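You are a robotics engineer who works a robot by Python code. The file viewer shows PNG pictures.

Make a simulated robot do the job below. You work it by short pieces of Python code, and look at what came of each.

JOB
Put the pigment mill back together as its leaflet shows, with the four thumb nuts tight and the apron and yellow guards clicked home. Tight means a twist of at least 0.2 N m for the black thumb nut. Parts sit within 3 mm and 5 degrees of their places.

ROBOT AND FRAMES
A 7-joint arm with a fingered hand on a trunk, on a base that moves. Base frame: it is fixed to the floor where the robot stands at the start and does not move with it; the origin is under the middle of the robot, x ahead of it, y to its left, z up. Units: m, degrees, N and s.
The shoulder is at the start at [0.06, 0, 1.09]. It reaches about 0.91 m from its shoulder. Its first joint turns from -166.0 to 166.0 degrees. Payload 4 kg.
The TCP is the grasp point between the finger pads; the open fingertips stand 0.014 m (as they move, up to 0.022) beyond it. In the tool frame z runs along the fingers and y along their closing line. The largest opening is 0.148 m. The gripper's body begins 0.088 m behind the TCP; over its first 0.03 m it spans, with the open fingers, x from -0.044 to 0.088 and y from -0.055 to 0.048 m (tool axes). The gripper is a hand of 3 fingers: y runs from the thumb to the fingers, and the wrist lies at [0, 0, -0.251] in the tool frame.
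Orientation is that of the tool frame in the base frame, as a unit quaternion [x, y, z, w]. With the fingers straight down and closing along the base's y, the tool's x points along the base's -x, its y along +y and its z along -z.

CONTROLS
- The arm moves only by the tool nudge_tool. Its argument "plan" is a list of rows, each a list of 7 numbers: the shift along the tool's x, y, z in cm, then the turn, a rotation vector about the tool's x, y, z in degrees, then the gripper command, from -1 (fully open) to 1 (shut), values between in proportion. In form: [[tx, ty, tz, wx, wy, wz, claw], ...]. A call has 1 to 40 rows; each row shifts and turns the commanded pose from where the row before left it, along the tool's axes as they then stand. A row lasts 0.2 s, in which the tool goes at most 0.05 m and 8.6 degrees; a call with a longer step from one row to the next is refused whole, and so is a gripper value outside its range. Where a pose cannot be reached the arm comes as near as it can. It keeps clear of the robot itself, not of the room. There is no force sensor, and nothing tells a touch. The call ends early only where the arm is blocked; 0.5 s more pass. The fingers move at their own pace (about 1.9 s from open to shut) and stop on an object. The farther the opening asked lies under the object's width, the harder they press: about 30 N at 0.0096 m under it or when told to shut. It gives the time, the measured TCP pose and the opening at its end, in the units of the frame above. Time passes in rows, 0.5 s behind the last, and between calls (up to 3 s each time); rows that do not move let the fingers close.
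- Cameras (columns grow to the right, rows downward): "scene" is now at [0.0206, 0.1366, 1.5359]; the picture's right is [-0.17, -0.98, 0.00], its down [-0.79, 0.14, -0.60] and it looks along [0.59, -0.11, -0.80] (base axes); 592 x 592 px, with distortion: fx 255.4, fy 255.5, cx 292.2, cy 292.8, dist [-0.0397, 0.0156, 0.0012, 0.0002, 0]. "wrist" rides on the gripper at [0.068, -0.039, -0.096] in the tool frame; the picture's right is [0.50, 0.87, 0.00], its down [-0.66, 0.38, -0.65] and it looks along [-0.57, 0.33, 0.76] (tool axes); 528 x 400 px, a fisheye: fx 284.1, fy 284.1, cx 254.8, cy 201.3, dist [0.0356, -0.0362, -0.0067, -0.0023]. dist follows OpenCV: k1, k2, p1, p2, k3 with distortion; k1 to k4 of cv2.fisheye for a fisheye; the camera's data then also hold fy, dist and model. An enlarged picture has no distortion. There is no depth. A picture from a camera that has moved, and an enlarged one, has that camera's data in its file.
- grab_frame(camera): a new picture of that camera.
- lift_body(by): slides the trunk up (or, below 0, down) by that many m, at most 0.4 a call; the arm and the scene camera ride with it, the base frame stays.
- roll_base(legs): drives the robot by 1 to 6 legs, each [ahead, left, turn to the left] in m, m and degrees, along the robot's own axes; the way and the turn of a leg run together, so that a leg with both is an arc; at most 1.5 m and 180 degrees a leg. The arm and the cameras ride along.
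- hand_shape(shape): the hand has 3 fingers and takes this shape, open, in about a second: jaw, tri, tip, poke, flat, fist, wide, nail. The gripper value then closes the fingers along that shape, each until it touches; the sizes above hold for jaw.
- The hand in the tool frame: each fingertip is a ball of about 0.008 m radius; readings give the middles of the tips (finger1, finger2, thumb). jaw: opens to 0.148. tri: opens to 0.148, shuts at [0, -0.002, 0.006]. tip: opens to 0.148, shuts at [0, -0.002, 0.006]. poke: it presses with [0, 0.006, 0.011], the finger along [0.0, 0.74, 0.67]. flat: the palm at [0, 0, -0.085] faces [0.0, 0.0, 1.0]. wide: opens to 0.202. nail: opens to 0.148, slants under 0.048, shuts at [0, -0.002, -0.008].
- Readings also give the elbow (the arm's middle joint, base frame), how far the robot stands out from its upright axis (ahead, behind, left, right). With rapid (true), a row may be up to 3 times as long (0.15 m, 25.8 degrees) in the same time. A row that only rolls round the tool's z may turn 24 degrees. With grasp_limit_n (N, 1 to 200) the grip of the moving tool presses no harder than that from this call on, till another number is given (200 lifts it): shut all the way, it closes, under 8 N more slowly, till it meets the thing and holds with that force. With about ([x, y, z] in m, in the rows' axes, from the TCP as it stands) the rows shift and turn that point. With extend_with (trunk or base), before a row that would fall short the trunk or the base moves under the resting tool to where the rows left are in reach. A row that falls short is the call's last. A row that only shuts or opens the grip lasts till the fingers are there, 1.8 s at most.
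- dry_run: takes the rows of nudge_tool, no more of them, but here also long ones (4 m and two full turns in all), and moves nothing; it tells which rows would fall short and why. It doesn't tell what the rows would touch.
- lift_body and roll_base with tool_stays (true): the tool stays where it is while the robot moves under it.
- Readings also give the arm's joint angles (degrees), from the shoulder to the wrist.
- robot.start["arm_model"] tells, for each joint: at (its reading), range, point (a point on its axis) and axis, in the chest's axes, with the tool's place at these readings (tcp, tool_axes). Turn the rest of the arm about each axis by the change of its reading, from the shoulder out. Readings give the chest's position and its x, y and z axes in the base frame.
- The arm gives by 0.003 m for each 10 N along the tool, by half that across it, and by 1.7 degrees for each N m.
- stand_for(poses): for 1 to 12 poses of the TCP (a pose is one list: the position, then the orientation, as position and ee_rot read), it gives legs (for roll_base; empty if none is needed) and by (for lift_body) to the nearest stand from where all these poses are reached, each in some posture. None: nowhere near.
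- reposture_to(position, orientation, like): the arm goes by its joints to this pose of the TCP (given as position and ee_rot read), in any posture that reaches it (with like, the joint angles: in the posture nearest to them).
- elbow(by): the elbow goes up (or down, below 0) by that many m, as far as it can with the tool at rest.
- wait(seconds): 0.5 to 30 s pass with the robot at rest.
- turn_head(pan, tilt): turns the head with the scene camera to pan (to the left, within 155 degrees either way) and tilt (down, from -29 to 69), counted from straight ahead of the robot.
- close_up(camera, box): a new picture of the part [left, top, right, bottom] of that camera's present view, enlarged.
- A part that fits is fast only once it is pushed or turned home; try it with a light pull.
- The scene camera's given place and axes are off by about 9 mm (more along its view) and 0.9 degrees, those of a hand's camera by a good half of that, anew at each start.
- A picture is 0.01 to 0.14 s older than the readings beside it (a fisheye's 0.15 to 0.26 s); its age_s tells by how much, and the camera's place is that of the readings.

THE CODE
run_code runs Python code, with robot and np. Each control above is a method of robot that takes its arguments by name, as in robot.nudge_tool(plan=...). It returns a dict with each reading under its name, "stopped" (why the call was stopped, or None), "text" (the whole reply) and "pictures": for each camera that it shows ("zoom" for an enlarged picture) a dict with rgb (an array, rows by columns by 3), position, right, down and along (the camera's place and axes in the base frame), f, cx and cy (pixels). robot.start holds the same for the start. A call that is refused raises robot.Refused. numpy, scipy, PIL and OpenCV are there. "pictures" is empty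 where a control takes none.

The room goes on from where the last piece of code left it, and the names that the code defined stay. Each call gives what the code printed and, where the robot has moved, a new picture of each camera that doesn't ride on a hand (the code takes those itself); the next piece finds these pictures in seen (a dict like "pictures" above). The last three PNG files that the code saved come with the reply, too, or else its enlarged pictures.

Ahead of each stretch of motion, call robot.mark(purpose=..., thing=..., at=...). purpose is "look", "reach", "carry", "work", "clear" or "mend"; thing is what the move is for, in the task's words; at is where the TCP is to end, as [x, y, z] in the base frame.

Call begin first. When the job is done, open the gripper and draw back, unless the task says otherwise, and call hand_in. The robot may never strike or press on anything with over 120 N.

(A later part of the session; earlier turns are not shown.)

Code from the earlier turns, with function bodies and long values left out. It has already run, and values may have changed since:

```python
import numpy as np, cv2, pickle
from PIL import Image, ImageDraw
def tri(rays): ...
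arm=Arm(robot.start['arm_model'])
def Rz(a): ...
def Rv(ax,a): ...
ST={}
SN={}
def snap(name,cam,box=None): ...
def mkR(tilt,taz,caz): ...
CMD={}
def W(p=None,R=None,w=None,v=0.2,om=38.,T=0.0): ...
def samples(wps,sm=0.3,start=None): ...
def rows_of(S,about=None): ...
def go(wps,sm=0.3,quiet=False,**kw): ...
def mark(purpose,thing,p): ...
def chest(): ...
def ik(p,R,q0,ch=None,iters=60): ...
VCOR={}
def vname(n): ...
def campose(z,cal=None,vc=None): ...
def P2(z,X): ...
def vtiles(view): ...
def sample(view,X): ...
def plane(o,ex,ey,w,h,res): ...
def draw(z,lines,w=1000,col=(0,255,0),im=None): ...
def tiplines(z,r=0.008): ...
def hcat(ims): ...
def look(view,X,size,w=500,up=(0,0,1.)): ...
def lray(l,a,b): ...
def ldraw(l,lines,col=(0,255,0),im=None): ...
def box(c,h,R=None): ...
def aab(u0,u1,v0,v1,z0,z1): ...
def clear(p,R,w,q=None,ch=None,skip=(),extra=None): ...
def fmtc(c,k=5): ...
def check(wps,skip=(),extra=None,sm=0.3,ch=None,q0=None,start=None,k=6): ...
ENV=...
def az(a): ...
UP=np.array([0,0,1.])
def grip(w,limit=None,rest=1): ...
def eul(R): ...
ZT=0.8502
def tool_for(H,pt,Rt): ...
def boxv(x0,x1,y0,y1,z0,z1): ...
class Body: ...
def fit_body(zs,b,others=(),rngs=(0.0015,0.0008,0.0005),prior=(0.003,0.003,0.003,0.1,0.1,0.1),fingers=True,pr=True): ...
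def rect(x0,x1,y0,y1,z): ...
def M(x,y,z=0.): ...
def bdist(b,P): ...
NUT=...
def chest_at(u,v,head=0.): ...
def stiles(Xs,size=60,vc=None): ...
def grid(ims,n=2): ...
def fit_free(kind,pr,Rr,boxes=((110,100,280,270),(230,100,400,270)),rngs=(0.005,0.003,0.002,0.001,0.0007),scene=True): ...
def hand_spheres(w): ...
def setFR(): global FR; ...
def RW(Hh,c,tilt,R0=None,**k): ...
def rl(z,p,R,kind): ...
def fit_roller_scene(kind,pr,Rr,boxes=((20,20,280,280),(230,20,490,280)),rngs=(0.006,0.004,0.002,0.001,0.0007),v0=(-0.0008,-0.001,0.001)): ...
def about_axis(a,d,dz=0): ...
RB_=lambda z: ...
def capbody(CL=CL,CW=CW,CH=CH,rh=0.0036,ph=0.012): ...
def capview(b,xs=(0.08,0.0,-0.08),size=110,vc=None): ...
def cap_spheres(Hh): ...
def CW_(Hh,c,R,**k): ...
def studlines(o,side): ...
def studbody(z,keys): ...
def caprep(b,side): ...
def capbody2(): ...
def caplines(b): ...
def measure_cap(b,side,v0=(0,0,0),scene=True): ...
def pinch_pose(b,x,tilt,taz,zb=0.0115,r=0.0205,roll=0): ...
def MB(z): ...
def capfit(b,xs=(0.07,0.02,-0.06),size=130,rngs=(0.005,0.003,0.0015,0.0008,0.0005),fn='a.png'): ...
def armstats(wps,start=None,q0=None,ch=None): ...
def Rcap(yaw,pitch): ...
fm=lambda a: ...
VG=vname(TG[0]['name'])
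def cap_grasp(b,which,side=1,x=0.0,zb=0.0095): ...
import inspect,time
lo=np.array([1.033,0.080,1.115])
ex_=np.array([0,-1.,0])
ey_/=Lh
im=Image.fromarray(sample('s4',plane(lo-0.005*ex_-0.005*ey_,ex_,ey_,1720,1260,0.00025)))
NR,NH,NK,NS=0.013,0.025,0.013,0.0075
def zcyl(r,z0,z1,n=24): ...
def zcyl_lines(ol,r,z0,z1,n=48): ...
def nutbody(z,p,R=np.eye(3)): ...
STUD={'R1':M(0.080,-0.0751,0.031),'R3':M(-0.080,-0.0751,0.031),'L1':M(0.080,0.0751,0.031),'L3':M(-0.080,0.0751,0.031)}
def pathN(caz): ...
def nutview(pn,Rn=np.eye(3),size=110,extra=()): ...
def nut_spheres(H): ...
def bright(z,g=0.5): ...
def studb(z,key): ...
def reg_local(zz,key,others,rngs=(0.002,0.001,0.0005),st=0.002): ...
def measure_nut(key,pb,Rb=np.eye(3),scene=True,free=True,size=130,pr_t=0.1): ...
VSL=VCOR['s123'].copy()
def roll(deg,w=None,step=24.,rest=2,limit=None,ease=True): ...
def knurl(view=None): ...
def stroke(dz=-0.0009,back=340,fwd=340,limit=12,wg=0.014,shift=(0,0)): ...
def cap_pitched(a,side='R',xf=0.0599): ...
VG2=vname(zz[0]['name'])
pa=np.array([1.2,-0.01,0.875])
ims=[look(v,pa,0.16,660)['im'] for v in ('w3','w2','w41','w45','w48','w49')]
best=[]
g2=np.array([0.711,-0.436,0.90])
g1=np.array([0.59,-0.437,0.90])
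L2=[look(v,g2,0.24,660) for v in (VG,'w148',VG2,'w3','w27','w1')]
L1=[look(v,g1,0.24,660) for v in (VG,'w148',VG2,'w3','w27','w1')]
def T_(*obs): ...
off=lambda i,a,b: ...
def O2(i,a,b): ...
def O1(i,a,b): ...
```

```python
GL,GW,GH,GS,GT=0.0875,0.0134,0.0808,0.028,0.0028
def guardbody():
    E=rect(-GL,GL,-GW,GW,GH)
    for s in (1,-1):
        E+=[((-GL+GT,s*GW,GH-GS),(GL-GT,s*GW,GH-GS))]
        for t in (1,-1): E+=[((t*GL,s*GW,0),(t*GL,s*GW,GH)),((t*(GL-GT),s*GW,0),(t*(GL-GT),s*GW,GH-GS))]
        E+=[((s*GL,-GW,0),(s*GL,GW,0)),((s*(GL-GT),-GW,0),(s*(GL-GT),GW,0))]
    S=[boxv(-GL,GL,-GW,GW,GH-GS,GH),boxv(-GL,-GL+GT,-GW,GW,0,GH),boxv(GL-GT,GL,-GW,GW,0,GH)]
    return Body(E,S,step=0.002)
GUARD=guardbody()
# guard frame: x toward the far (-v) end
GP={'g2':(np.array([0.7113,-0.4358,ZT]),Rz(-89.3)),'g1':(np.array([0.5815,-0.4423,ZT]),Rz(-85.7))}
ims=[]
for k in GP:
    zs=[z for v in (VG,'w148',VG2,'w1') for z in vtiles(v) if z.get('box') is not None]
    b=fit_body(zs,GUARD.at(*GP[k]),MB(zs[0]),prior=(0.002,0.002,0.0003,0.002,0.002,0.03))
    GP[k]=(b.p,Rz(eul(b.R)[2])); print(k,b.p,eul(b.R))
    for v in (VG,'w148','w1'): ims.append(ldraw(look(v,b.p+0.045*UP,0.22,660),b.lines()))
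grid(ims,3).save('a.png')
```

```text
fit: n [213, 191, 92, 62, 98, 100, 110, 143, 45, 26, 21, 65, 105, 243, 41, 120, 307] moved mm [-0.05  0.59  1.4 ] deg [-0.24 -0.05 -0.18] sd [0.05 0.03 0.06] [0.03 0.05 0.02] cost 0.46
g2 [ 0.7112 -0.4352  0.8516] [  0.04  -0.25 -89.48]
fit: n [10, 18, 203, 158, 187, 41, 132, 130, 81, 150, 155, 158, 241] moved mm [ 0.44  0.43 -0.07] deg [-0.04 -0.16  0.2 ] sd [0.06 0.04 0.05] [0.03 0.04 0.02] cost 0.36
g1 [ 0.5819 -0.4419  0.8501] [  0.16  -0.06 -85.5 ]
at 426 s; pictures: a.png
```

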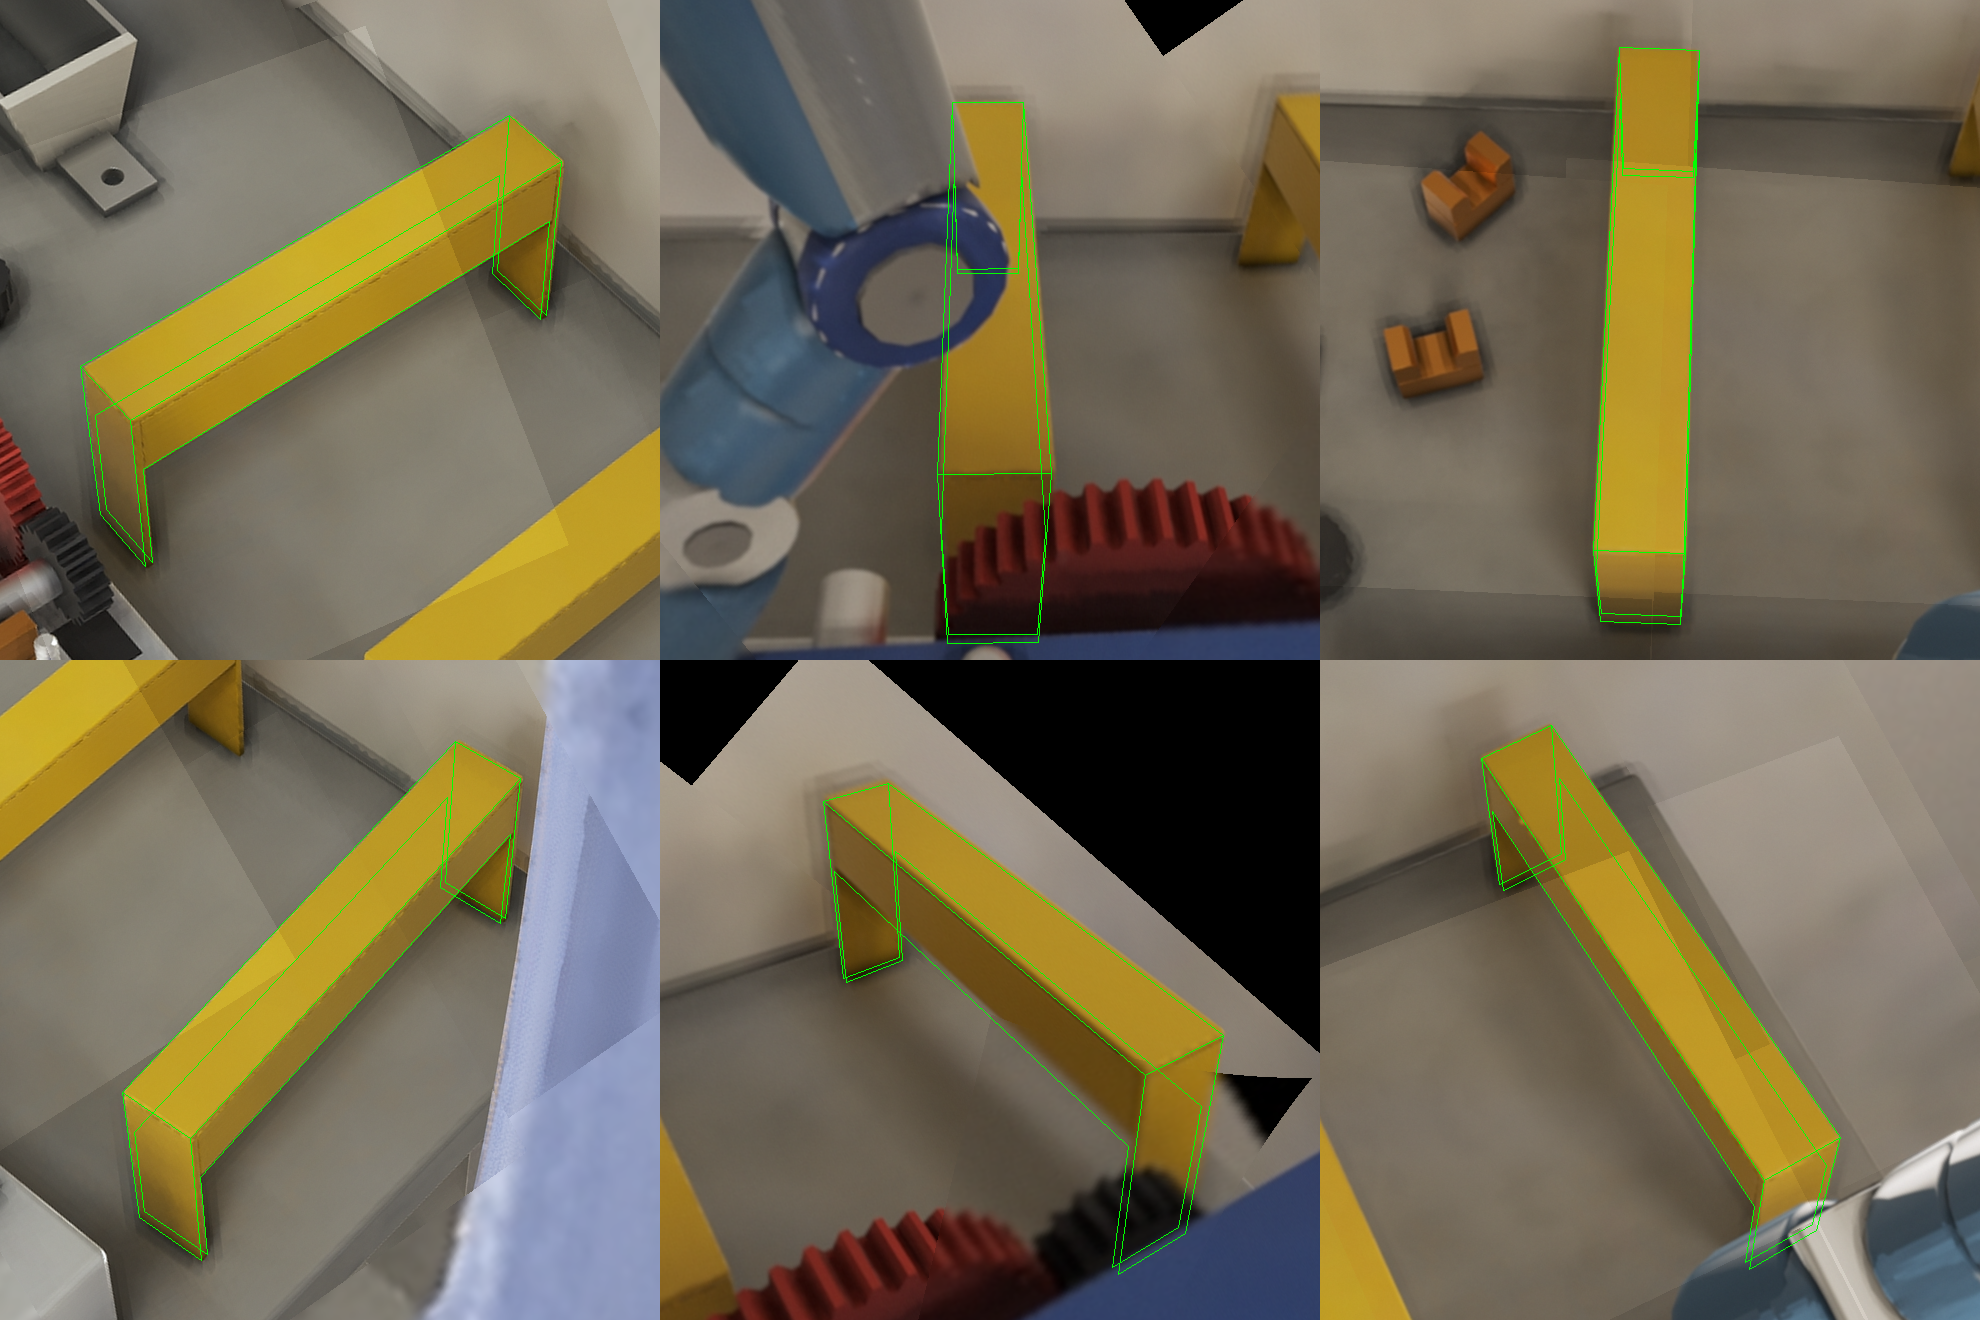

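```python
for k,n in (('g1','guard1'),('g2','guard2')):
    GP[k]=(np.r_[GP[k][0][:2],ZT],GP[k][1]); ENV[n]=box(GP[k][0]+GH/2*UP,[GL,GW,GH/2],GP[k][1])
ENV['nutR1']=dict(box(STUD['R1']+0.013*UP,[0.013,0.0125,0.013],Rv([1,0,0],90)),cyl=True)
def guard_H(tau,xg=-0.060,cam=-1,yoff=-0.009,zb=0.013):
    """guard pose in the tool frame; tau: fingers lean toward the far end; cam=-1: tool +x toward the near end"""
    zt=np.array([np.sin(np.radians(tau)),0,-np.cos(np.radians(tau))]); xt=cam*np.array([np.cos(np.radians(tau)),0,np.sin(np.radians(tau))]); Rt=np.stack([xt,np.cross(zt,xt),zt],1)
    c=np.array([xg,0,GH-zb]); pt=c-Rt@np.array([0,yoff,0.004])
    return (-Rt.T@pt,Rt.T)
GPTS=np.array([(x,y,z,0.002) for x in np.linspace(-GL,GL,9) for y in(-GW,GW) for z in (GH,GH-GS)]+[(x,y,z,0.001) for x in (-GL,GL) for y in(-GW,GW) for z in np.linspace(0,0.045,4)])
def guard_spheres(H): return np.c_[H[0]+GPTS[:,:3]@H[1].T,GPTS[:,3]]
def Rguard(psi,th,rho): return Rz(psi)@Rv([0,1,0],th)@Rv([1,0,0],rho)
def blade_pose(n,psi,th,rho,gap=0.0,h0=0.003):
    """guard pose with the far leg's inner face just behind a nut at n"""
    R=Rguard(psi,th,rho); cs=np.array([(GL-GT,s*GW,0) for s in(1,-1)]+[(GL,s*GW,0) for s in(1,-1)])@R.T; z0=ZT+h0-cs[:,2].min()
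    # section of the inner face at the knob's middle height
    ys,zs=np.meshgrid(np.linspace(-GW,GW,28),np.linspace(0,0.06,61)); P=np.c_[np.full(ys.size,GL-GT),ys.ravel(),zs.ravel()]@R.T; m=np.abs(P[:,2]+z0-ZT-0.016)<0.001
    c=P[m].mean(0); d=R[:2,0]/np.linalg.norm(R[:2,0]); t=np.array([-d[1],d[0]]); wd=np.ptp(P[m][:,:2]@t)
    return np.r_[np.array(n[:2])+d*(NR+gap)-c[:2],z0],R,wd
SH=lambda ch=None:(chest() if ch is None else ch)[0]+(chest() if ch is None else ch)[1]@arm.P[1]
print(SH())
QL=np.array([-16,60,0,40,0,50,0.])
def evalpose(p,R,w,extra,skip,ch=None,q0=None):
    wr=p-0.251*R[:,2]; d=np.linalg.norm(wr-SH(ch))
    if d>0.662: return d,None,None
    q,e=ik(p,R,QL if q0 is None else q0,ch); return d,q,clear(p,R,w,q,ch,skip,extra)
SK=('table','apron','nutL','nut1','nut2')
def best_rake(n,psi,H,ch=None,top=3):
    out=[]; ex_s=guard_spheres(H)
    for th in (0,8,16,24):
        for rho in range(0,80,5):
            pg_,Rg,wd=blade_pose(n,psi,th,rho); p,R=tool_for(H,pg_,Rg); d,q,c=evalpose(p,R,(0.012,0.012,0.029),ex_s,SK,ch)
            if c is not None:
                m=min(v[0] for v in c.values()); out.append((min(m,0.015)+min(0.657-d,0.0)-rho*2e-5,th,rho,round(d,3),round(wd*1000),fmtc(c,2)))
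    return sorted(out,reverse=True)[:top]
for tau in (0,15,25,35,45):
    H=guard_H(tau); print('tau',tau)
    for n,psi in ((NUT['1'],-55),(NUT['1'],-65),(NUT['2'],-80),(NUT['2'],-90)):
        print('  ',n,psi,[o[1:] for o in best_rake(n,psi,H,top=1)])
```

```text
[ 0.3432 -0.051   1.091 ]
tau 0
   [ 1.2377 -0.0923] -55 [(0, 55, np.float64(0.622), 29, 'leaflet -27(wrist), rib -10(cam)')]
   [ 1.2377 -0.0923] -65 [(0, 75, np.float64(0.599), 56, 'leaflet -26(wrist), rib -13(palm)')]
   [ 1.1323 -0.093 ] -80 [(0, 25, np.float64(0.65), 30, 'leaflet -25(wrist), rib 5(palm)')]
   [ 1.1323 -0.093 ] -90 [(0, 35, np.float64(0.626), 29, 'leaflet -23(wrist), rib 8(palm)')]
tau 15
   [ 1.2377 -0.0923] -55 [(0, 35, np.float64(0.646), 29, 'leaflet -24(wrist), rib 1(cam)')]
   [ 1.2377 -0.0923] -65 [(0, 45, np.float64(0.627), 27, 'leaflet -22(wrist), rib -21(wrist)')]
   [ 1.1323 -0.093 ] -80 [(0, 25, np.float64(0.652), 30, 'leaflet -23(wrist), leaffoot 19(held)')]
   [ 1.1323 -0.093 ] -90 [(0, 35, np.float64(0.643), 29, 'leaflet -23(wrist), rib 33(palm)')]
tau 25
   [ 1.2377 -0.0923] -55 [(16, 60, np.float64(0.591), 31, 'leaflet -22(wrist), rib -11(cam)')]
   [ 1.2377 -0.0923] -65 [(0, 45, np.float64(0.624), 27, 'leaflet -23(wrist), rib 3(wrist)')]
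   [ 1.1323 -0.093 ] -80 [(0, 25, np.float64(0.659), 30, 'leaflet -15(wrist), leaffoot 19(held)')]
   [ 1.1323 -0.093 ] -90 [(0, 40, np.float64(0.643), 28, 'leaflet 0(wrist), rib 33(held)')]
tau 35
   [ 1.2377 -0.0923] -55 [(24, 55, np.float64(0.618), 29, 'leaflet -21(wrist), rib 5(cam)')]
   [ 1.2377 -0.0923] -65 [(0, 50, np.float64(0.615), 28, 'leaflet -23(wrist), rib 10(palm)')]
   [ 1.1323 -0.093 ] -80 [(0, 30, np.float64(0.652), 31, 'leaflet -1(palm), leaffoot 19(held)')]
   [ 1.1323 -0.093 ] -90 [(0, 45, np.float64(0.655), 27, 'counter 10(cam), leaflet 20(palm)')]
tau 45
   [ 1.2377 -0.0923] -55 [(0, 25, np.float64(0.659), 30, 'leaflet -17(wrist), rib 26(th)')]
   [ 1.2377 -0.0923] -65 [(0, 40, np.float64(0.658), 28, 'leaflet 1(wrist), wallB 30(held)')]
   [ 1.1323 -0.093 ] -80 [(0, 35, np.float64(0.655), 29, 'leaflet 14(palm), counter 17(cam)')]
   [ 1.1323 -0.093 ] -90 [(8, 55, np.float64(0.653), 28, 'counter 16(cam), leaflet 17(palm)')]
at 426 s; pictures: none, as the robot has not moved
```

```python
ENV['rib']=box([1.004+0.008,-0.003,0.95],[0.02,0.003,0.105],Rv([0,1,0],-17)); ENV['rib2']=aab(0.95,1.03,-0.006,0.0,0.85,0.96)
BL={}
def blade0(th,rho):
    if (th,rho) not in BL: BL[(th,rho)]=blade_pose((0,0),0,th,rho)
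    return BL[(th,rho)]
def rake_pose(n,psi,th,rho,gap=0.0,dz=0.0):
    p0,R0,wd=blade0(th,rho); D=Rz(psi); return np.r_[n[:2],0]+D@(p0+np.array([gap,0,dz])),D@R0,wd
def best_rake(n,psi,H,ch=None,ths=(0,8,16,24),rhos=range(-60,71,5),dmax=0.657):
    out=[]; ex_s=guard_spheres(H); sh=SH(ch)
    for th in ths:
        for rho in rhos:
            pg_,Rg,wd=rake_pose(n,psi,th,rho); p,R=tool_for(H,pg_,Rg); wr=p-0.251*R[:,2]; d=np.linalg.norm(wr-sh)
            if d>dmax or bdist(ENV['leaflet'],wr[None])[0]<0.04: continue
            c=clear(p,R,(0.012,0.012,0.029),None,ch,SK,ex_s)
            if min(v[0] for v in c.values())<0.003: continue
            d,q,c=evalpose(p,R,(0.012,0.012,0.029),ex_s,SK,ch); m=min(v[0] for v in c.values())
            if m>0.003: out.append((min(m,0.015)-abs(rho)*5e-5-th*1e-4,th,rho,round(m*1000)))
    return sorted(out,reverse=True)
t0=time.time()
CH0=chest_at(0.286,0.0)
for tau,ch in ((28,None),(28,CH0)):
    H=guard_H(tau); print('tau',tau,'moved' if ch else 'here')
    for n in ((1.2377,-0.092),(1.23,-0.04),(1.22,0.02),(1.2,0.08),(1.16,0.12),(1.1323,-0.093),(1.13,-0.03),(1.125,0.03),(1.11,0.09)):
        s=''
        for psi in (-100,-90,-80,-70,-60,-45,-30,-15,0):
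            o=best_rake(np.array(n),psi,H,ch); s+=' %d:%s'%(psi,'(%d,%d|%d)'%o[0][1:] if o else '-')
        print(n,s)
    print(time.time()-t0)
```

```text
tau 28 here
(1.2377, -0.092)  -100:- -90:- -80:- -70:- -60:- -45:- -30:- -15:- 0:-
(1.23, -0.04)  -100:- -90:- -80:(8,60|17) -70:(0,45|7) -60:- -45:- -30:- -15:- 0:-
(1.22, 0.02)  -100:- -90:- -80:(24,60|22) -70:(16,60|12) -60:(0,35|14) -45:- -30:- -15:- 0:-
(1.2, 0.08)  -100:- -90:- -80:(24,60|23) -70:(24,50|23) -60:(24,70|13) -45:- -30:(0,15|8) -15:(0,0|13) 0:-
(1.16, 0.12)  -100:- -90:- -80:(24,50|22) -70:(24,45|23) -60:(24,40|23) -45:(24,35|15) -30:- -15:(0,5|7) 0:(0,-5|18)
(1.1323, -0.093)  -100:(8,60|15) -90:(0,40|8) -80:- -70:- -60:- -45:- -30:- -15:- 0:-
(1.13, -0.03)  -100:(16,55|24) -90:(8,45|26) -80:(0,35|26) -70:(0,25|8) -60:- -45:- -30:- -15:- 0:-
(1.125, 0.03)  -100:(24,65|16) -90:(24,40|22) -80:(24,60|14) -70:(16,30|7) -60:(8,25|7) -45:(0,5|23) -30:(0,-10|8) -15:- 0:(8,-55|9)
(1.11, 0.09)  -100:- -90:(24,45|21) -80:(24,35|23) -70:(24,30|23) -60:(24,25|23) -45:(24,20|9) -30:(16,10|5) -15:(8,-15|17) 0:(8,-35|18)
25.916159629821777
tau 28 moved
(1.2377, -0.092)  -100:- -90:- -80:- -70:- -60:- -45:- -30:- -15:- 0:-
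(1.23, -0.04)  -100:- -90:(16,70|30) -80:(8,50|20) -70:(0,40|14) -60:- -45:- -30:- -15:- 0:-
(1.22, 0.02)  -100:- -90:(24,70|23) -80:(24,55|17) -70:(16,60|12) -60:(0,30|15) -45:(0,20|14) -30:- -15:- 0:-
(1.2, 0.08)  -100:- -90:- -80:(24,50|23) -70:(24,45|23) -60:(24,40|12) -45:- -30:(0,10|9) -15:(0,-5|23) 0:(0,-30|7)
(1.16, 0.12)  -100:- -90:(24,55|15) -80:(24,45|23) -70:(24,40|23) -60:(24,35|23) -45:(24,30|21) -30:- -15:(0,5|7) 0:(0,-5|18)
(1.1323, -0.093)  -100:(8,60|15) -90:(0,35|13) -80:- -70:- -60:- -45:- -30:- -15:- 0:-
(1.13, -0.03)  -100:(8,55|22) -90:(0,40|19) -80:(0,30|31) -70:(0,20|17) -60:(0,10|9) -45:- -30:- -15:- 0:-
(1.125, 0.03)  -100:(24,45|14) -90:(24,35|23) -80:(24,60|14) -70:(16,25|8) -60:(8,15|6) -45:(0,0|22) -30:(0,-15|15) -15:(8,-30|7) 0:(16,-50|10)
(1.11, 0.09)  -100:(24,50|19) -90:(24,35|23) -80:(24,30|23) -70:(24,25|23) -60:(24,25|23) -45:(24,20|9) -30:(16,10|5) -15:(8,-15|17) 0:(8,-35|18)
54.96838068962097
at 426 s; pictures: none, as the robot has not moved
```

```python
def pointer_H(tau,xp=-0.066,zp=GH-0.019):
    """f1 on the top plate, thumb and f2 on the skirts at (xp,zp) in the guard's frame"""
    t=np.radians(tau); zt=np.array([np.sin(t),0,-np.cos(t)]); e1=np.array([np.cos(t),0,np.sin(t)]); e2=np.cross(zt,e1)
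    xt=e1*np.cos(np.radians(30))-e2*np.sin(np.radians(30)); Rt=np.stack([xt,np.cross(zt,xt),zt],1)
    r=(GW+0.0065)/np.cos(np.radians(30)); c=np.array([xp,0,zp])+0.5*r*e1; pt=c-0.0058*zt
    r1=(GH+0.0065-c[2])/e1[2]
    return (-Rt.T@pt,Rt.T),(r1,r,r)
def hook_pose(n,psi,th,gap=(0,0),h0=0.003,rho=90):
    """guard on its side, nut in the corner of far leg and beam; gap=(along x, along z)"""
    R=Rguard(psi,th,rho); X=az(psi); Zd=az(psi-90); t=np.radians(th)
    low=np.array([GL,-GW,GH-GS]); zl=ZT+h0     # lowest edge
    # inner face of the far leg leans: it meets the knob's rim (lower edge or top)
    face=lambda h:(-GT/np.cos(t)+(h-h0)*np.tan(t))
    s=NR-face(NK)+gap[0]
    P=np.r_[n[:2],zl]+X*s+Zd*(NS+gap[1])
    return P-R@low,R
def scan(n,psi,H,rr,ths=(12,18,24,30,36),ch=None,dmax=0.657):
    out=[]; ex_s=guard_spheres(H); sh=SH(ch)
    for th in ths:
        p,R=tool_for(H,*hook_pose(n,psi,th)); wr=p-0.251*R[:,2]; d=np.linalg.norm(wr-sh)
        if d>dmax: continue
        d,q,c=evalpose(p,R,rr,ex_s,SK,ch); k=min(c,key=lambda k:c[k][0])
        out.append((min(c[k][0],0.02)-th*1e-5,th,round(1000*c[k][0]),k[:4]))
    return sorted(out,reverse=True)
for tau in (62,72,85):
    H,rr=pointer_H(tau); print('tau',tau,np.round(rr,4))
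    for n in ((1.2377,-0.092),(1.2,-0.02),(1.16,0.05),(1.12,0.11),(1.05,0.125),(1.1323,-0.093),(1.125,-0.03),(1.12,0.03)):
        s=''
        for psi in (-85,-77,-70,-63,-56,-50,-43,-35,-25,-15,0):
            o=scan(np.array(n),psi,H,rr)
            if o and o[0][2]>0: s+=' %d:(%d|%d %s)'%((psi,)+o[0][1:])
        print(n,s)
```

```text
tau 62 [0.0174 0.023  0.023 ]
(1.2377, -0.092)  -63:(12|4 wall)
(1.2, -0.02)  -63:(24|17 leaf) -56:(12|4 coun)
(1.16, 0.05)  -63:(30|14 coun) -56:(30|3 leaf)
(1.12, 0.11)  -63:(36|16 coun) -56:(36|18 coun) -50:(36|21 leaf) -43:(36|20 leaf) -35:(36|17 leaf)
(1.05, 0.125)  -77:(36|3 coun) -70:(36|3 coun) -63:(36|5 coun) -56:(36|9 coun) -50:(36|13 coun) -43:(36|12 leaf) -35:(36|10 leaf) -25:(36|8 leaf) -15:(24|2 leaf)
(1.1323, -0.093) 
(1.125, -0.03)  -77:(18|2 coun)
(1.12, 0.03)  -70:(36|12 leaf) -63:(30|12 leaf) -56:(30|11 leaf) -50:(24|1 leaf)
tau 72 [0.0153 0.023  0.023 ]
(1.2377, -0.092)  -56:(12|5 wall)
(1.2, -0.02)  -56:(18|11 leaf) -50:(12|6 leaf)
(1.16, 0.05)  -56:(30|15 coun) -50:(30|5 leaf) -43:(24|1 leaf)
(1.12, 0.11)  -56:(30|8 coun) -50:(36|21 leaf) -43:(36|20 leaf) -35:(36|22 leaf) -25:(30|4 leaf)
(1.05, 0.125)  -63:(36|5 coun) -56:(36|9 coun) -50:(36|13 coun) -43:(36|12 leaf) -35:(36|10 leaf) -25:(36|8 leaf) -15:(36|7 leaf)
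(1.1323, -0.093) 
(1.125, -0.03)  -70:(18|5 coun) -63:(18|3 leaf) -56:(12|2 coun)
(1.12, 0.03)  -63:(36|13 leaf) -56:(30|13 leaf) -50:(24|9 coun)
tau 85 [0.0141 0.023  0.023 ]
(1.2377, -0.092) 
(1.2, -0.02)  -50:(24|4 leaf)
(1.16, 0.05)  -50:(30|15 coun) -43:(30|11 leaf) -35:(18|9 coun)
(1.12, 0.11)  -50:(36|21 leaf) -43:(36|20 leaf) -35:(36|22 leaf) -25:(30|13 leaf)
(1.05, 0.125)  -56:(36|9 coun) -50:(36|13 coun) -43:(36|12 leaf) -35:(36|10 leaf) -25:(36|8 leaf) -15:(36|7 leaf)
(1.1323, -0.093) 
(1.125, -0.03)  -56:(24|4 leaf)
(1.12, 0.03)  -56:(36|14 leaf) -50:(30|10 leaf) -43:(18|5 coun)
at 426 s; pictures: none, as the robot has not moved
```

```python
def boxlines(b):
    V=boxv(*[s*h for h in b['h'] for s in(-1,1)]); V=b['c']+V@b['R'].T
    return [np.linspace(V[i],V[j],24) for i in range(8) for j in range(i+1,8) if bin(i^j).count('1')==1]
def drawenv(z,names,w=1000,g=0.7):
    im=draw(bright(z,g),[],w); o,R=campose(z); cols=[(0,255,0),(255,0,255),(0,255,255),(255,255,0),(255,0,0),(0,0,255),(255,128,0)]
    for i,n in enumerate(names):
        L=[]
        for l in boxlines(ENV[n]):
            m=((l-o)@R[:,2])/np.linalg.norm(l-o,axis=1)>0.3
            L+=[np.array([a,(a+b)/2,b]) for a,b,k in zip(l[:-1],l[1:],m[:-1]&m[1:]) if k]
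        draw(z,L,col=cols[i%7],im=im)
    return im
nm=['leaflet','leaffoot','rib','counter','apronH','apronL','table']
grid([drawenv(SN[v],nm) for v in ('w41','w45','w48','w2')]).save('a.png')
for v in ('w41','w45','w48','w2'): print(v,VCOR.get(v))
```

```text
w41 [-0.0011  0.0002  0.0011  0.      0.      0.    ]
w45 [-0.0006 -0.0008  0.003   0.      0.      0.    ]
w48 [-0.0003  0.0008  0.0008  0.      0.      0.    ]
w2 [-0.0065  0.0013  0.0015 -0.0009  0.     -0.003 ]
at 426 s; pictures: a.png
```

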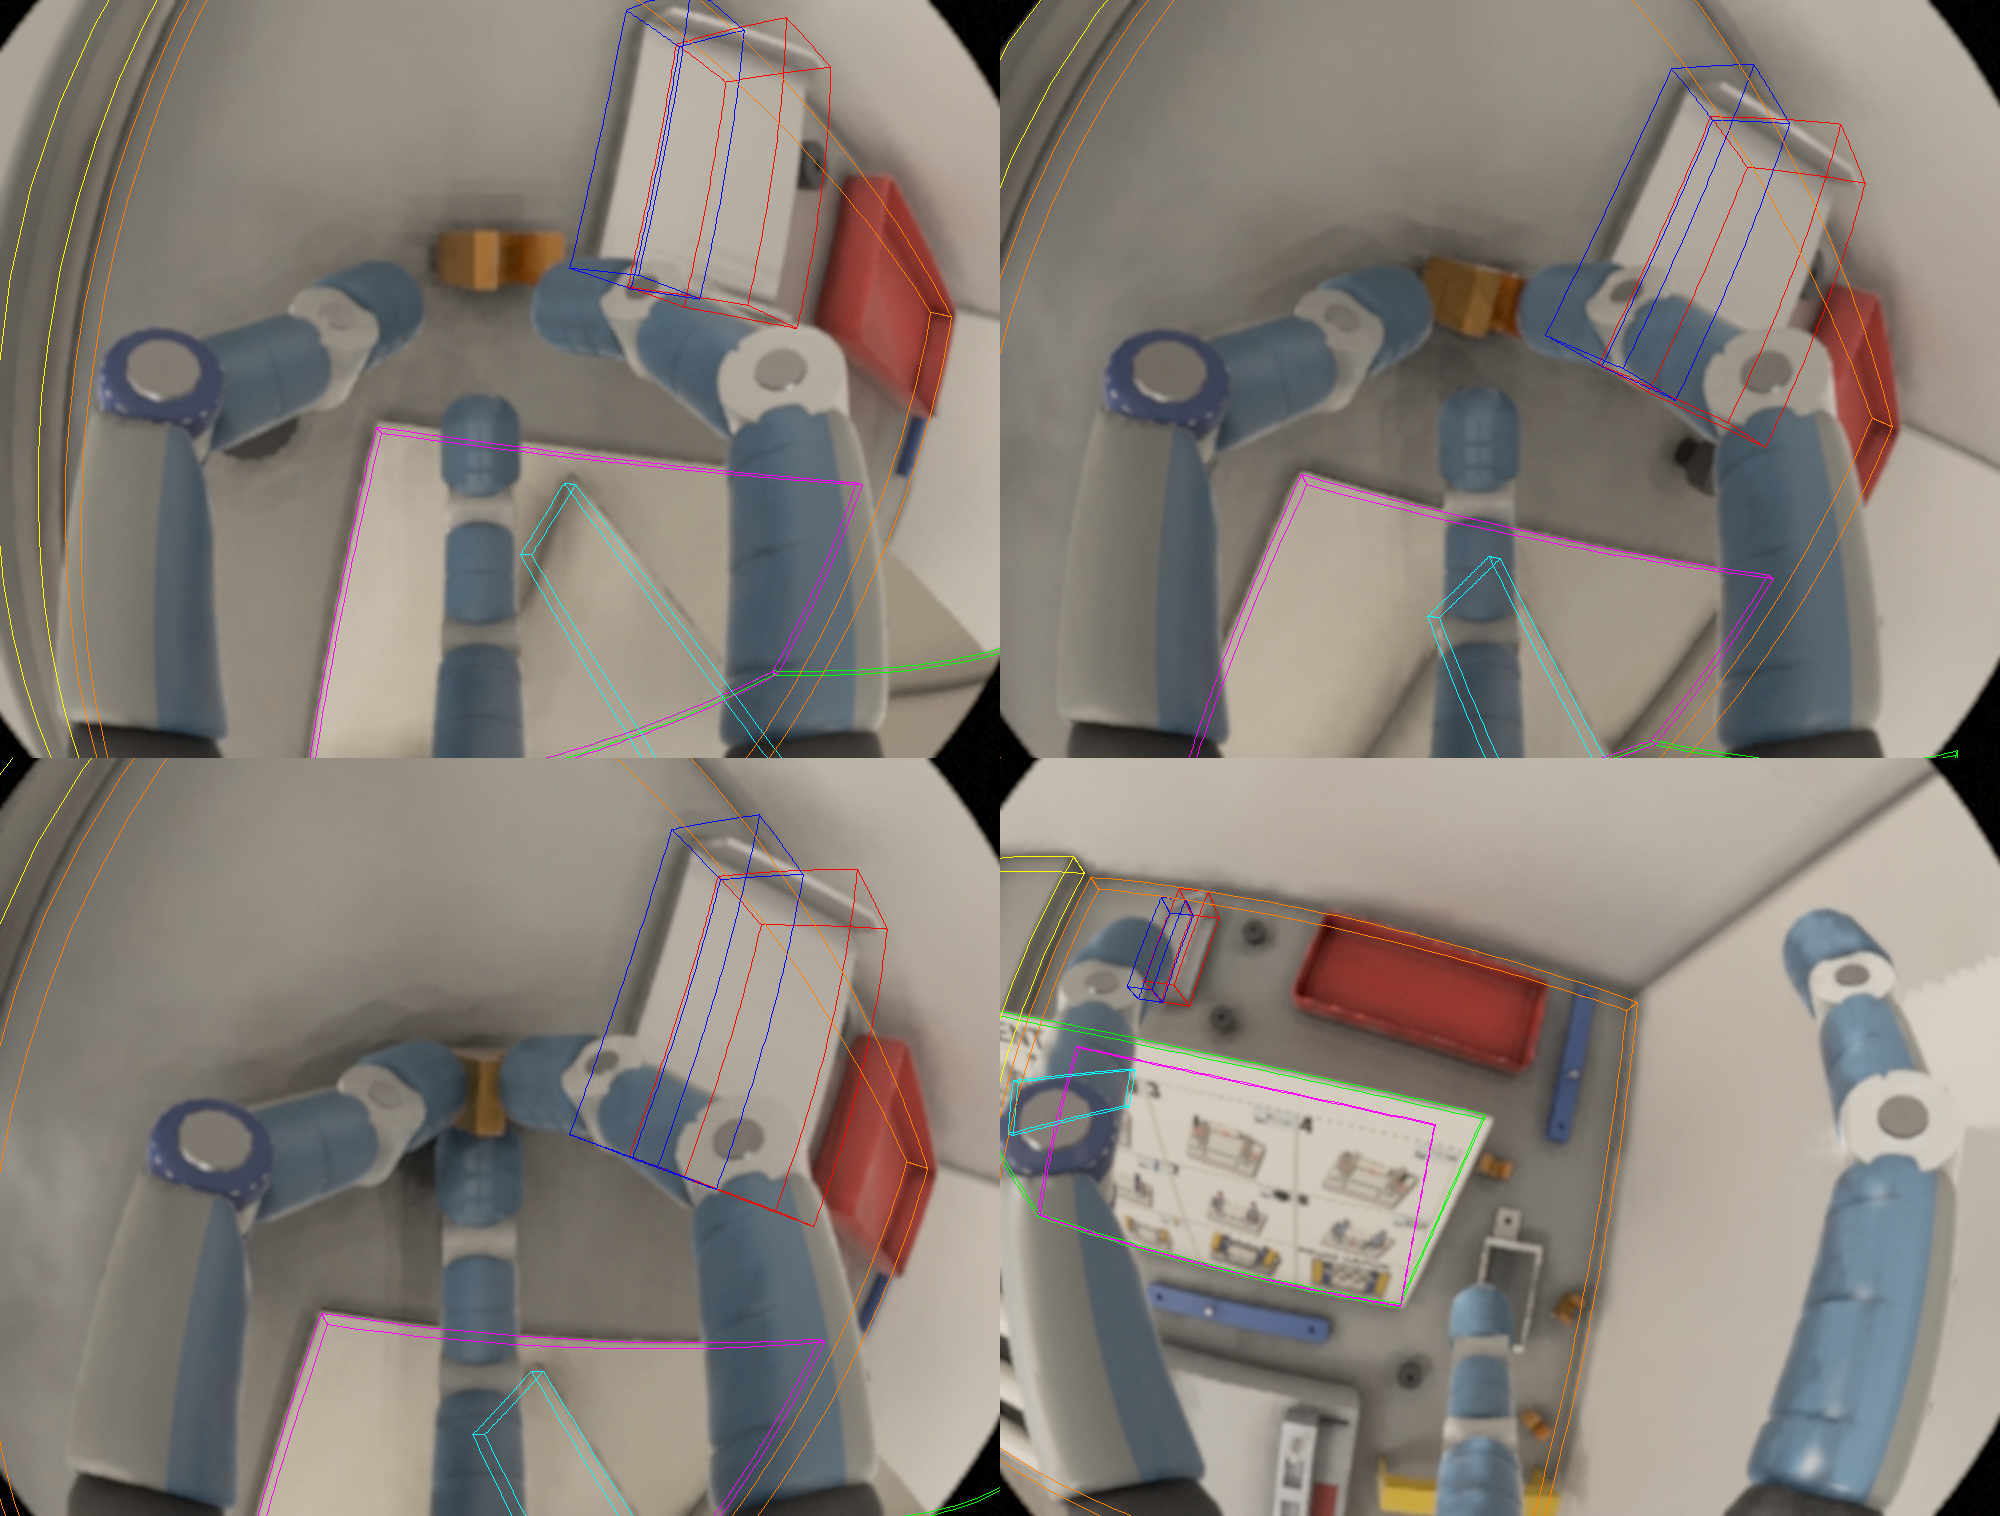

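```python
def nut_grasp(n,tilt,taz,caz,zc=0.0187):
    R=mkR(tilt,taz,caz); a=np.radians([30,150,-90]); hs=0.0205*(np.c_[np.cos(a),np.sin(a),0*a]@R.T)[:,2]
    c=np.r_[n[:2],(ZT if len(n)==2 else n[2])+zc-(hs.max()+hs.min())/2]
    return c-0.0056*R[:,2],R
res=[]
for tilt in (20,22,24,26,28):
    for taz in (-10,-5,0,5,10,15):
        for dc in (120,):
            p,R=nut_grasp(NUT['L'],tilt,taz,taz+dc); d,q,c=evalpose(p,R,0.04,None,('nutL',))
            if c is not None and d<0.659: res.append((tilt,taz,round(d,3),q.round(0),fmtc(c,4)))
for r in res: print(r)
```

```text
(22, 5, np.float64(0.658), array([-15.,  75.,  -4.,  28.,   0.,  56.,  10.]), 'table 2(th), leaflet 3(wrist), counter 10(f1), leaffoot 26(f2)')
(22, 10, np.float64(0.657), array([-14.,  74.,  -2.,  29.,   0.,  55.,   4.]), 'leaflet -3(wrist), table 2(th), counter 9(f1), leaffoot 28(f2)')
(22, 15, np.float64(0.657), array([-13.,  74.,   0.,  29.,   0.,  55.,  -2.]), 'leaflet -9(wrist), table 2(th), counter 9(f1), leaffoot 26(th)')
(24, -10, np.float64(0.659), array([-19.,  76., -11.,  27.,  -1.,  56.,  29.]), 'table 1(th), counter 12(f1), leaffoot 21(f2), leaflet 23(wrist)')
(24, -5, np.float64(0.655), array([-18.,  73.,  -9.,  32.,  -1.,  53.,  23.]), 'table 1(th), counter 11(f1), leaflet 16(wrist), leaffoot 22(f2)')
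(24, 0, np.float64(0.652), array([-17.,  72.,  -7.,  34.,  -1.,  51.,  17.]), 'table 1(th), leaflet 9(wrist), counter 11(f1), leaffoot 24(f2)')
(24, 5, np.float64(0.65), array([-16.,  71.,  -4.,  36.,  -0.,  49.,  11.]), 'table 1(th), leaflet 2(wrist), counter 10(f1), leaffoot 26(f2)')
(24, 10, np.float64(0.649), array([-14.,  71.,  -2.,  37.,   0.,  48.,   4.]), 'leaflet -5(wrist), table 1(th), counter 10(f1), leaffoot 28(f2)')
(24, 15, np.float64(0.649), array([-13.,  71.,   0.,  37.,   1.,  48.,  -2.]), 'leaflet -11(wrist), table 1(th), counter 10(f1), leaffoot 25(th)')
(26, -10, np.float64(0.651), array([-21.,  72., -12.,  35.,  -1.,  50.,  30.]), 'table 0(th), counter 12(f1), leaffoot 21(f2), leaflet 24(wrist)')
(26, -5, np.float64(0.647), array([-20.,  70., -10.,  38.,  -1.,  47.,  24.]), 'table 0(th), counter 11(f1), leaflet 17(wrist), leaffoot 23(f2)')
(26, 0, np.float64(0.644), array([-18.,  69.,  -7.,  41.,  -1.,  45.,  18.]), 'table 0(th), leaflet 9(wrist), counter 11(f1), leaffoot 24(f2)')
(26, 5, np.float64(0.642), array([-16.,  68.,  -5.,  42.,  -0.,  44.,  11.]), 'table 0(th), leaflet 2(wrist), counter 10(f1), leaffoot 26(f2)')
(26, 10, np.float64(0.641), array([-15.,  68.,  -2.,  43.,   0.,  43.,   4.]), 'leaflet -6(wrist), table 0(th), counter 10(f1), leaffoot 28(f2)')
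(26, 15, np.float64(0.641), array([-13.,  68.,   1.,  43.,   1.,  43.,  -2.]), 'leaflet -13(wrist), table 0(th), counter 10(f1), leaffoot 25(th)')
(28, -10, np.float64(0.644), array([-22.,  70., -14.,  41.,  -1.,  45.,  31.]), 'table -0(th), counter 12(f1), leaffoot 21(f2), leaflet 25(wrist)')
(28, -5, np.float64(0.64), array([-21.,  68., -11.,  44.,  -1.,  42.,  25.]), 'table -0(th), counter 11(f1), leaflet 18(wrist), leaffoot 23(f2)')
(28, 0, np.float64(0.636), array([-19.,  67.,  -8.,  46.,  -1.,  40.,  18.]), 'table -0(th), leaflet 10(wrist), counter 11(f1), leaffoot 25(f2)')
(28, 5, np.float64(0.634), array([-17.,  66.,  -5.,  47.,  -1.,  39.,  11.]), 'table -0(th), leaflet 2(wrist), counter 10(f1), leaffoot 26(f2)')
(28, 10, np.float64(0.633), array([-15.,  66.,  -2.,  48.,  -0.,  38.,   5.]), 'leaflet -6(wrist), table -0(th), counter 10(f1), leaffoot 28(th)')
(28, 15, np.float64(0.632), array([-13.,  66.,   1.,  48.,   1.,  38.,  -3.]), 'leaflet -14(wrist), table -0(th), counter 10(f1), leaffoot 24(th)')
at 426 s; pictures: none, as the robot has not moved
```

```python
pgL,RgL=nut_grasp(NUT['L'],24,-7,173)
print(evalpose(pgL,RgL,0.04,None,('nutL',))[:2],fmtc(evalpose(pgL,RgL,0.04,None,('nutL',))[2]))
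p0=CMD['p']; 
wps=[W(p0+0.045*UP,None,w=0.042,v=0.12),W(np.array([0.80,-0.10,1.07]),mkR(6,-7,225),v=0.22),W(np.array([0.87,0.115,1.04]),mkR(18,-7,190),v=0.22),W(np.array([0.97,0.135,0.985]),mkR(24,-7,176),v=0.2),W(pgL-0.05*RgL[:,2],RgL,v=0.15),W(T=0.5)]
st=(CMD['p'],CMD['R'],0.038)
check(wps,start=st,k=8); print(fm(armstats(wps,start=st)))
check(wps+[W(pgL,None,v=0.05)],start=st,skip=('nutR1','cap','pin','stud','rol'),k=8)
```

```text
(np.float64(0.656098242754692), array([-16.4335,  74.298 ,  -0.2444,  30.2764, -11.3468,  53.7771, -31.4761])) counter -5(f1), table 3(f1), leaffoot 11(th), leaflet 19(wrist), rib 69(th)
22 rows; ik err 0.0 mm q end [-20.  64.  -8.  44.  -3.  51. -33.] | leaflet -1(th@17), nutR1 5(f2@0), capR 8(f1@0), studR1 15(f2@0), pinR 16(f1@0), counter 18(f1@20), blkR1 24(f1@0), rol_rear1 25(f1@0)
{'n': 22.0, 'err': 0.0, 'elv': -0.121, 'elz': 1.207, 'q2': 14.735, 'q4': 98.219, 'rate': 13.187, 'travel': 374.224, 'qend': array([-20.,  64.,  -8.,  44.,  -3.,  51., -33.]), 'el': array([0.64, 0.05, 1.21])}
27 rows; ik err 0.0 mm q end [-18.  74.  -8.  30.  -3.  54. -34.] | counter -6(f1@27), leaflet -0(th@17), table 2(f1@27), nutL 6(f2@26), leaffoot 11(th@27), blkR1 24(f1@0), railR 39(f1@0), blkR2 43(f1@0)
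at 426 s; pictures: none, as the robot has not moved
```

```python
pgL,RgL=nut_grasp(NUT['L'],24,-7,113,zc=0.0192)
print(fmtc(evalpose(pgL,RgL,0.04,None,('nutL',))[2]))
wps=[W(p0+0.045*UP,None,w=0.04,v=0.12,om=60),W(np.array([0.79,-0.10,1.07]),mkR(6,-7,205),v=0.22,om=60),W(np.array([0.86,0.14,1.04]),mkR(18,-7,140),v=0.22,om=60),W(np.array([0.98,0.16,0.985]),mkR(24,-7,116),v=0.2,om=60),W(pgL-0.045*RgL[:,2],RgL,v=0.15),W(T=0.5)]
check(wps,start=st,k=8); print(fm(armstats(wps,start=st)))
check(wps+[W(pgL,None,v=0.05)],start=st,skip=('nutR1','cap','pin','stud','rol','blk','rail'),k=8)
r=np.array(rows_of(samples(wps,start=st))); print(np.linalg.norm(r[:,3:6],axis=1).round(1))
```

```text
table 2(th), counter 12(f1), leaflet 19(wrist), leaffoot 22(f2), cloth 52(cam)
23 rows; ik err 0.0 mm q end [-22.  65. -15.  42.   4.  52.  24.] | nutR1 5(f2@0), capR 8(f1@0), leaflet 13(palm@21), studR1 15(f2@0), pinR 16(f1@0), blkR1 24(f1@0), rol_rear1 25(f1@0), rol_rear0 26(f1@0)
{'n': 23.0, 'err': 0.0, 'elv': -0.121, 'elz': 1.202, 'q2': 13.252, 'q4': 100.389, 'rate': 17.719, 'travel': 455.405, 'qend': array([-22.,  65., -15.,  42.,   4.,  52.,  24.]), 'el': array([0.64, 0.06, 1.2 ])}
28 rows; ik err 0.0 mm q end [-20.  74. -14.  30.   4.  54.  24.] | table 2(th@28), nutL 4(th@28), counter 12(f1@28), leaflet 13(palm@21), leaffoot 22(f2@28), cloth 52(cam@28), rib 70(f2@25), rib2 70(f2@22)
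[ 0.   0.1  4.9 11.3 11.9 11.9 11.8 11.5 11.4 11.4 11.4 11.4 10.2  7.8  7.4  6.6  2.6  0.8  0.8  0.6  0.1  0.   0. ]
at 426 s; pictures: none, as the robot has not moved
```

```python
mark('clear','black thumb nut',p0+0.045*UP)
grip(0.038,rest=0)
mark('reach','black thumb nut',pgL)
go(wps,rapid=True)
pn=np.r_[NUT['L'],ZT]
z=nutview(pn); VL=vname(z['name'])
b=fit_body([bright(z)],nutbody(z,pn),prior=(0.003,0.003,0.0002,0.003,0.003,0.003),rngs=(0.003,0.002,0.001,0.0005))
print(b.p,b.p-pn)
hcat([draw(bright(z),b.lines()+tiplines(z)),draw(bright(SN[VL],0.7),[])]).save('a.png')
```

```text
t 426.7 width 0.0389 r [0.0279 0.0257 0.0269] z [0.0055 0.005  0.0066] None
err mm [0.8244 0.5669 1.1901] deg [ 0.1032 -0.1169  0.0001]
t 431.4 stopped None p [1.0561 0.1259 0.9189] z [ 0.4056 -0.0479 -0.9128] y [ 0.9059 -0.1121  0.4084] w 0.0397 jaw
  q [-22.1, 64.5, -14.2, 42.5, 3.5, 51.6, 23.9] elbow [0.6433 0.0606 1.2017] tips [[0.0237, 0.0147, 0.0055], [-0.0237, 0.0136, 0.0044], [-0.0003, -0.0269, 0.0066]]
exact-cmd mm [1.87 0.1  1.16] deg [ 0.07 -0.11  0.04]
fit: n [127] moved mm [-3.55 -0.16 -0.21] deg [-0.02 -0.03  0.  ] sd [0.12 0.12 0.18] [0.15 0.14 0.17] cost 0.68
[1.0721 0.1226 0.85  ] [-0.0036 -0.0002 -0.0002]
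at 431 s; pictures: scene, a.png
```

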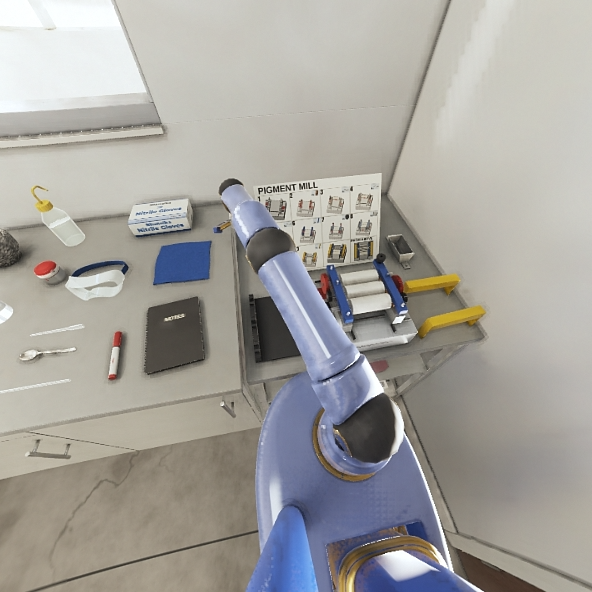

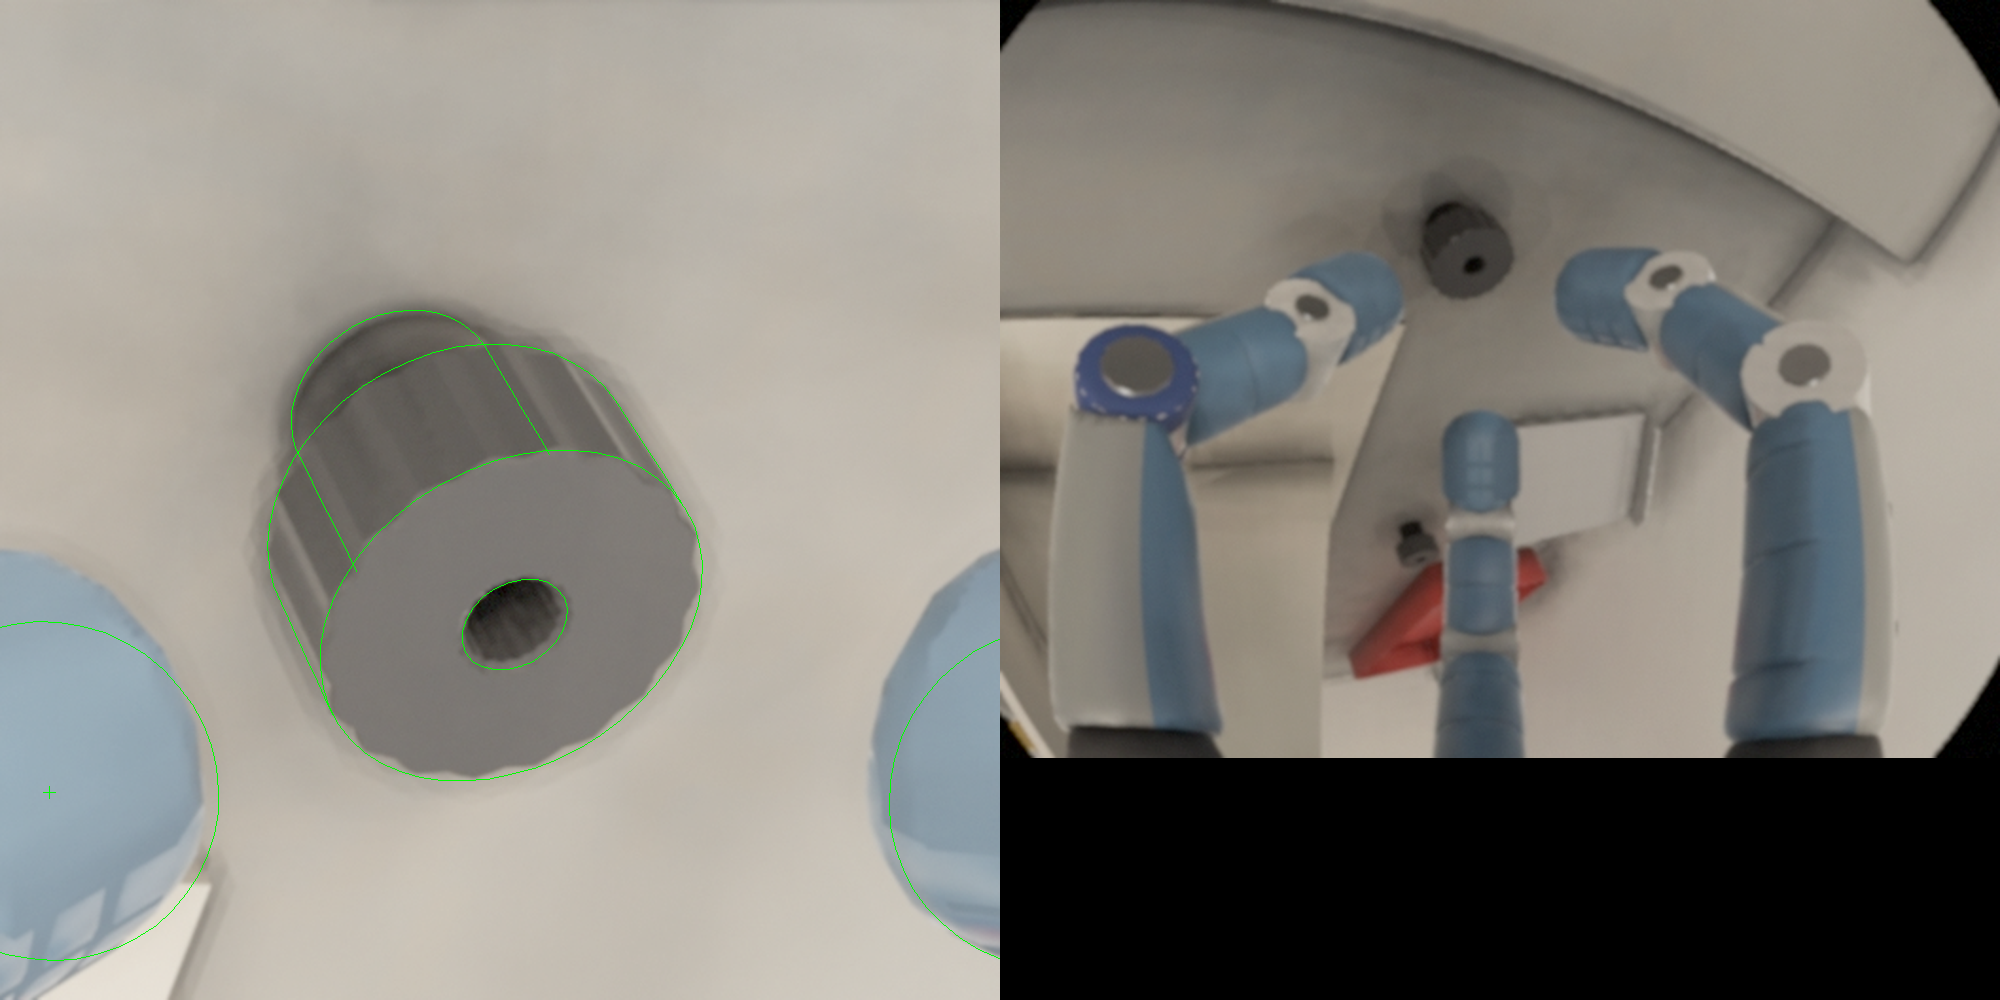

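```python
for bx in ((255,200,365,300),(180,240,270,330),(160,150,260,260),(400,70,520,190),(200,190,300,290)): snap('%s_%d'%(VL,len(vtiles(VL))),'wrist',bx)
TM=stiles([M(-0.09,0.06,-0.02),M(-0.09,-0.06,-0.02),M(0.05,0.07,0.02),M(0.05,-0.07,0.02),M(-0.09,0,-0.02)],44,VSL); VM=vname(TM[0]['name'])
NUT['L']=b.p[:2].copy(); pn=np.r_[NUT['L'],ZT]
pgL,RgL=nut_grasp(NUT['L'],24,-7,113,zc=0.0192)
go([W(pgL-0.025*RgL[:,2],RgL,v=0.06),W(pgL,None,v=0.05,w=0.038),W(None,None,w=0.031,T=0.25)],quiet=True)
grip(0.014,10,rest=3)
z=nutview(pn); VL2=vname(z['name'])
b=fit_body([bright(z)],nutbody(z,pn),prior=(0.003,0.003,0.001,0.1,0.1,0.003),rngs=(0.003,0.002,0.001,0.0005),fingers=False)
print(b.p-pn,eul(b.R),ST['fingertips'])
for bx in ((255,200,375,310),(170,240,270,340),(200,190,300,290)): snap('%s_%d'%(VL2,len(vtiles(VL2))),'wrist',bx)
hcat([draw(bright(z),b.lines()+tiplines(z)),draw(bright(SN[VL2],0.7),[])]).save('a.png')
```

```text
err mm [2.1443 0.536  0.7996] deg [ 0.1032 -0.1169  0.0001]
t 434.7 width 0.0214 r [0.0174 0.0193 0.0174] z [0.0055 0.0045 0.0053] None
exact-cmd mm [ 2.27 -0.21  0.76] deg [ 0.03 -0.14 -0.04]
fit: n [106] moved mm [ 2.42 -0.52 -2.1 ] deg [0.81 0.29 0.  ] sd [0.19 0.19 0.24] [0.28 0.25 0.17] cost 0.46
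[ 0.0024 -0.0005 -0.0021] [0.81 0.29 0.  ] [[0.0143, 0.01, 0.0055], [-0.0169, 0.0093, 0.0045], [0.0004, -0.0174, 0.0053]]
at 435 s; pictures: scene, a.png
```

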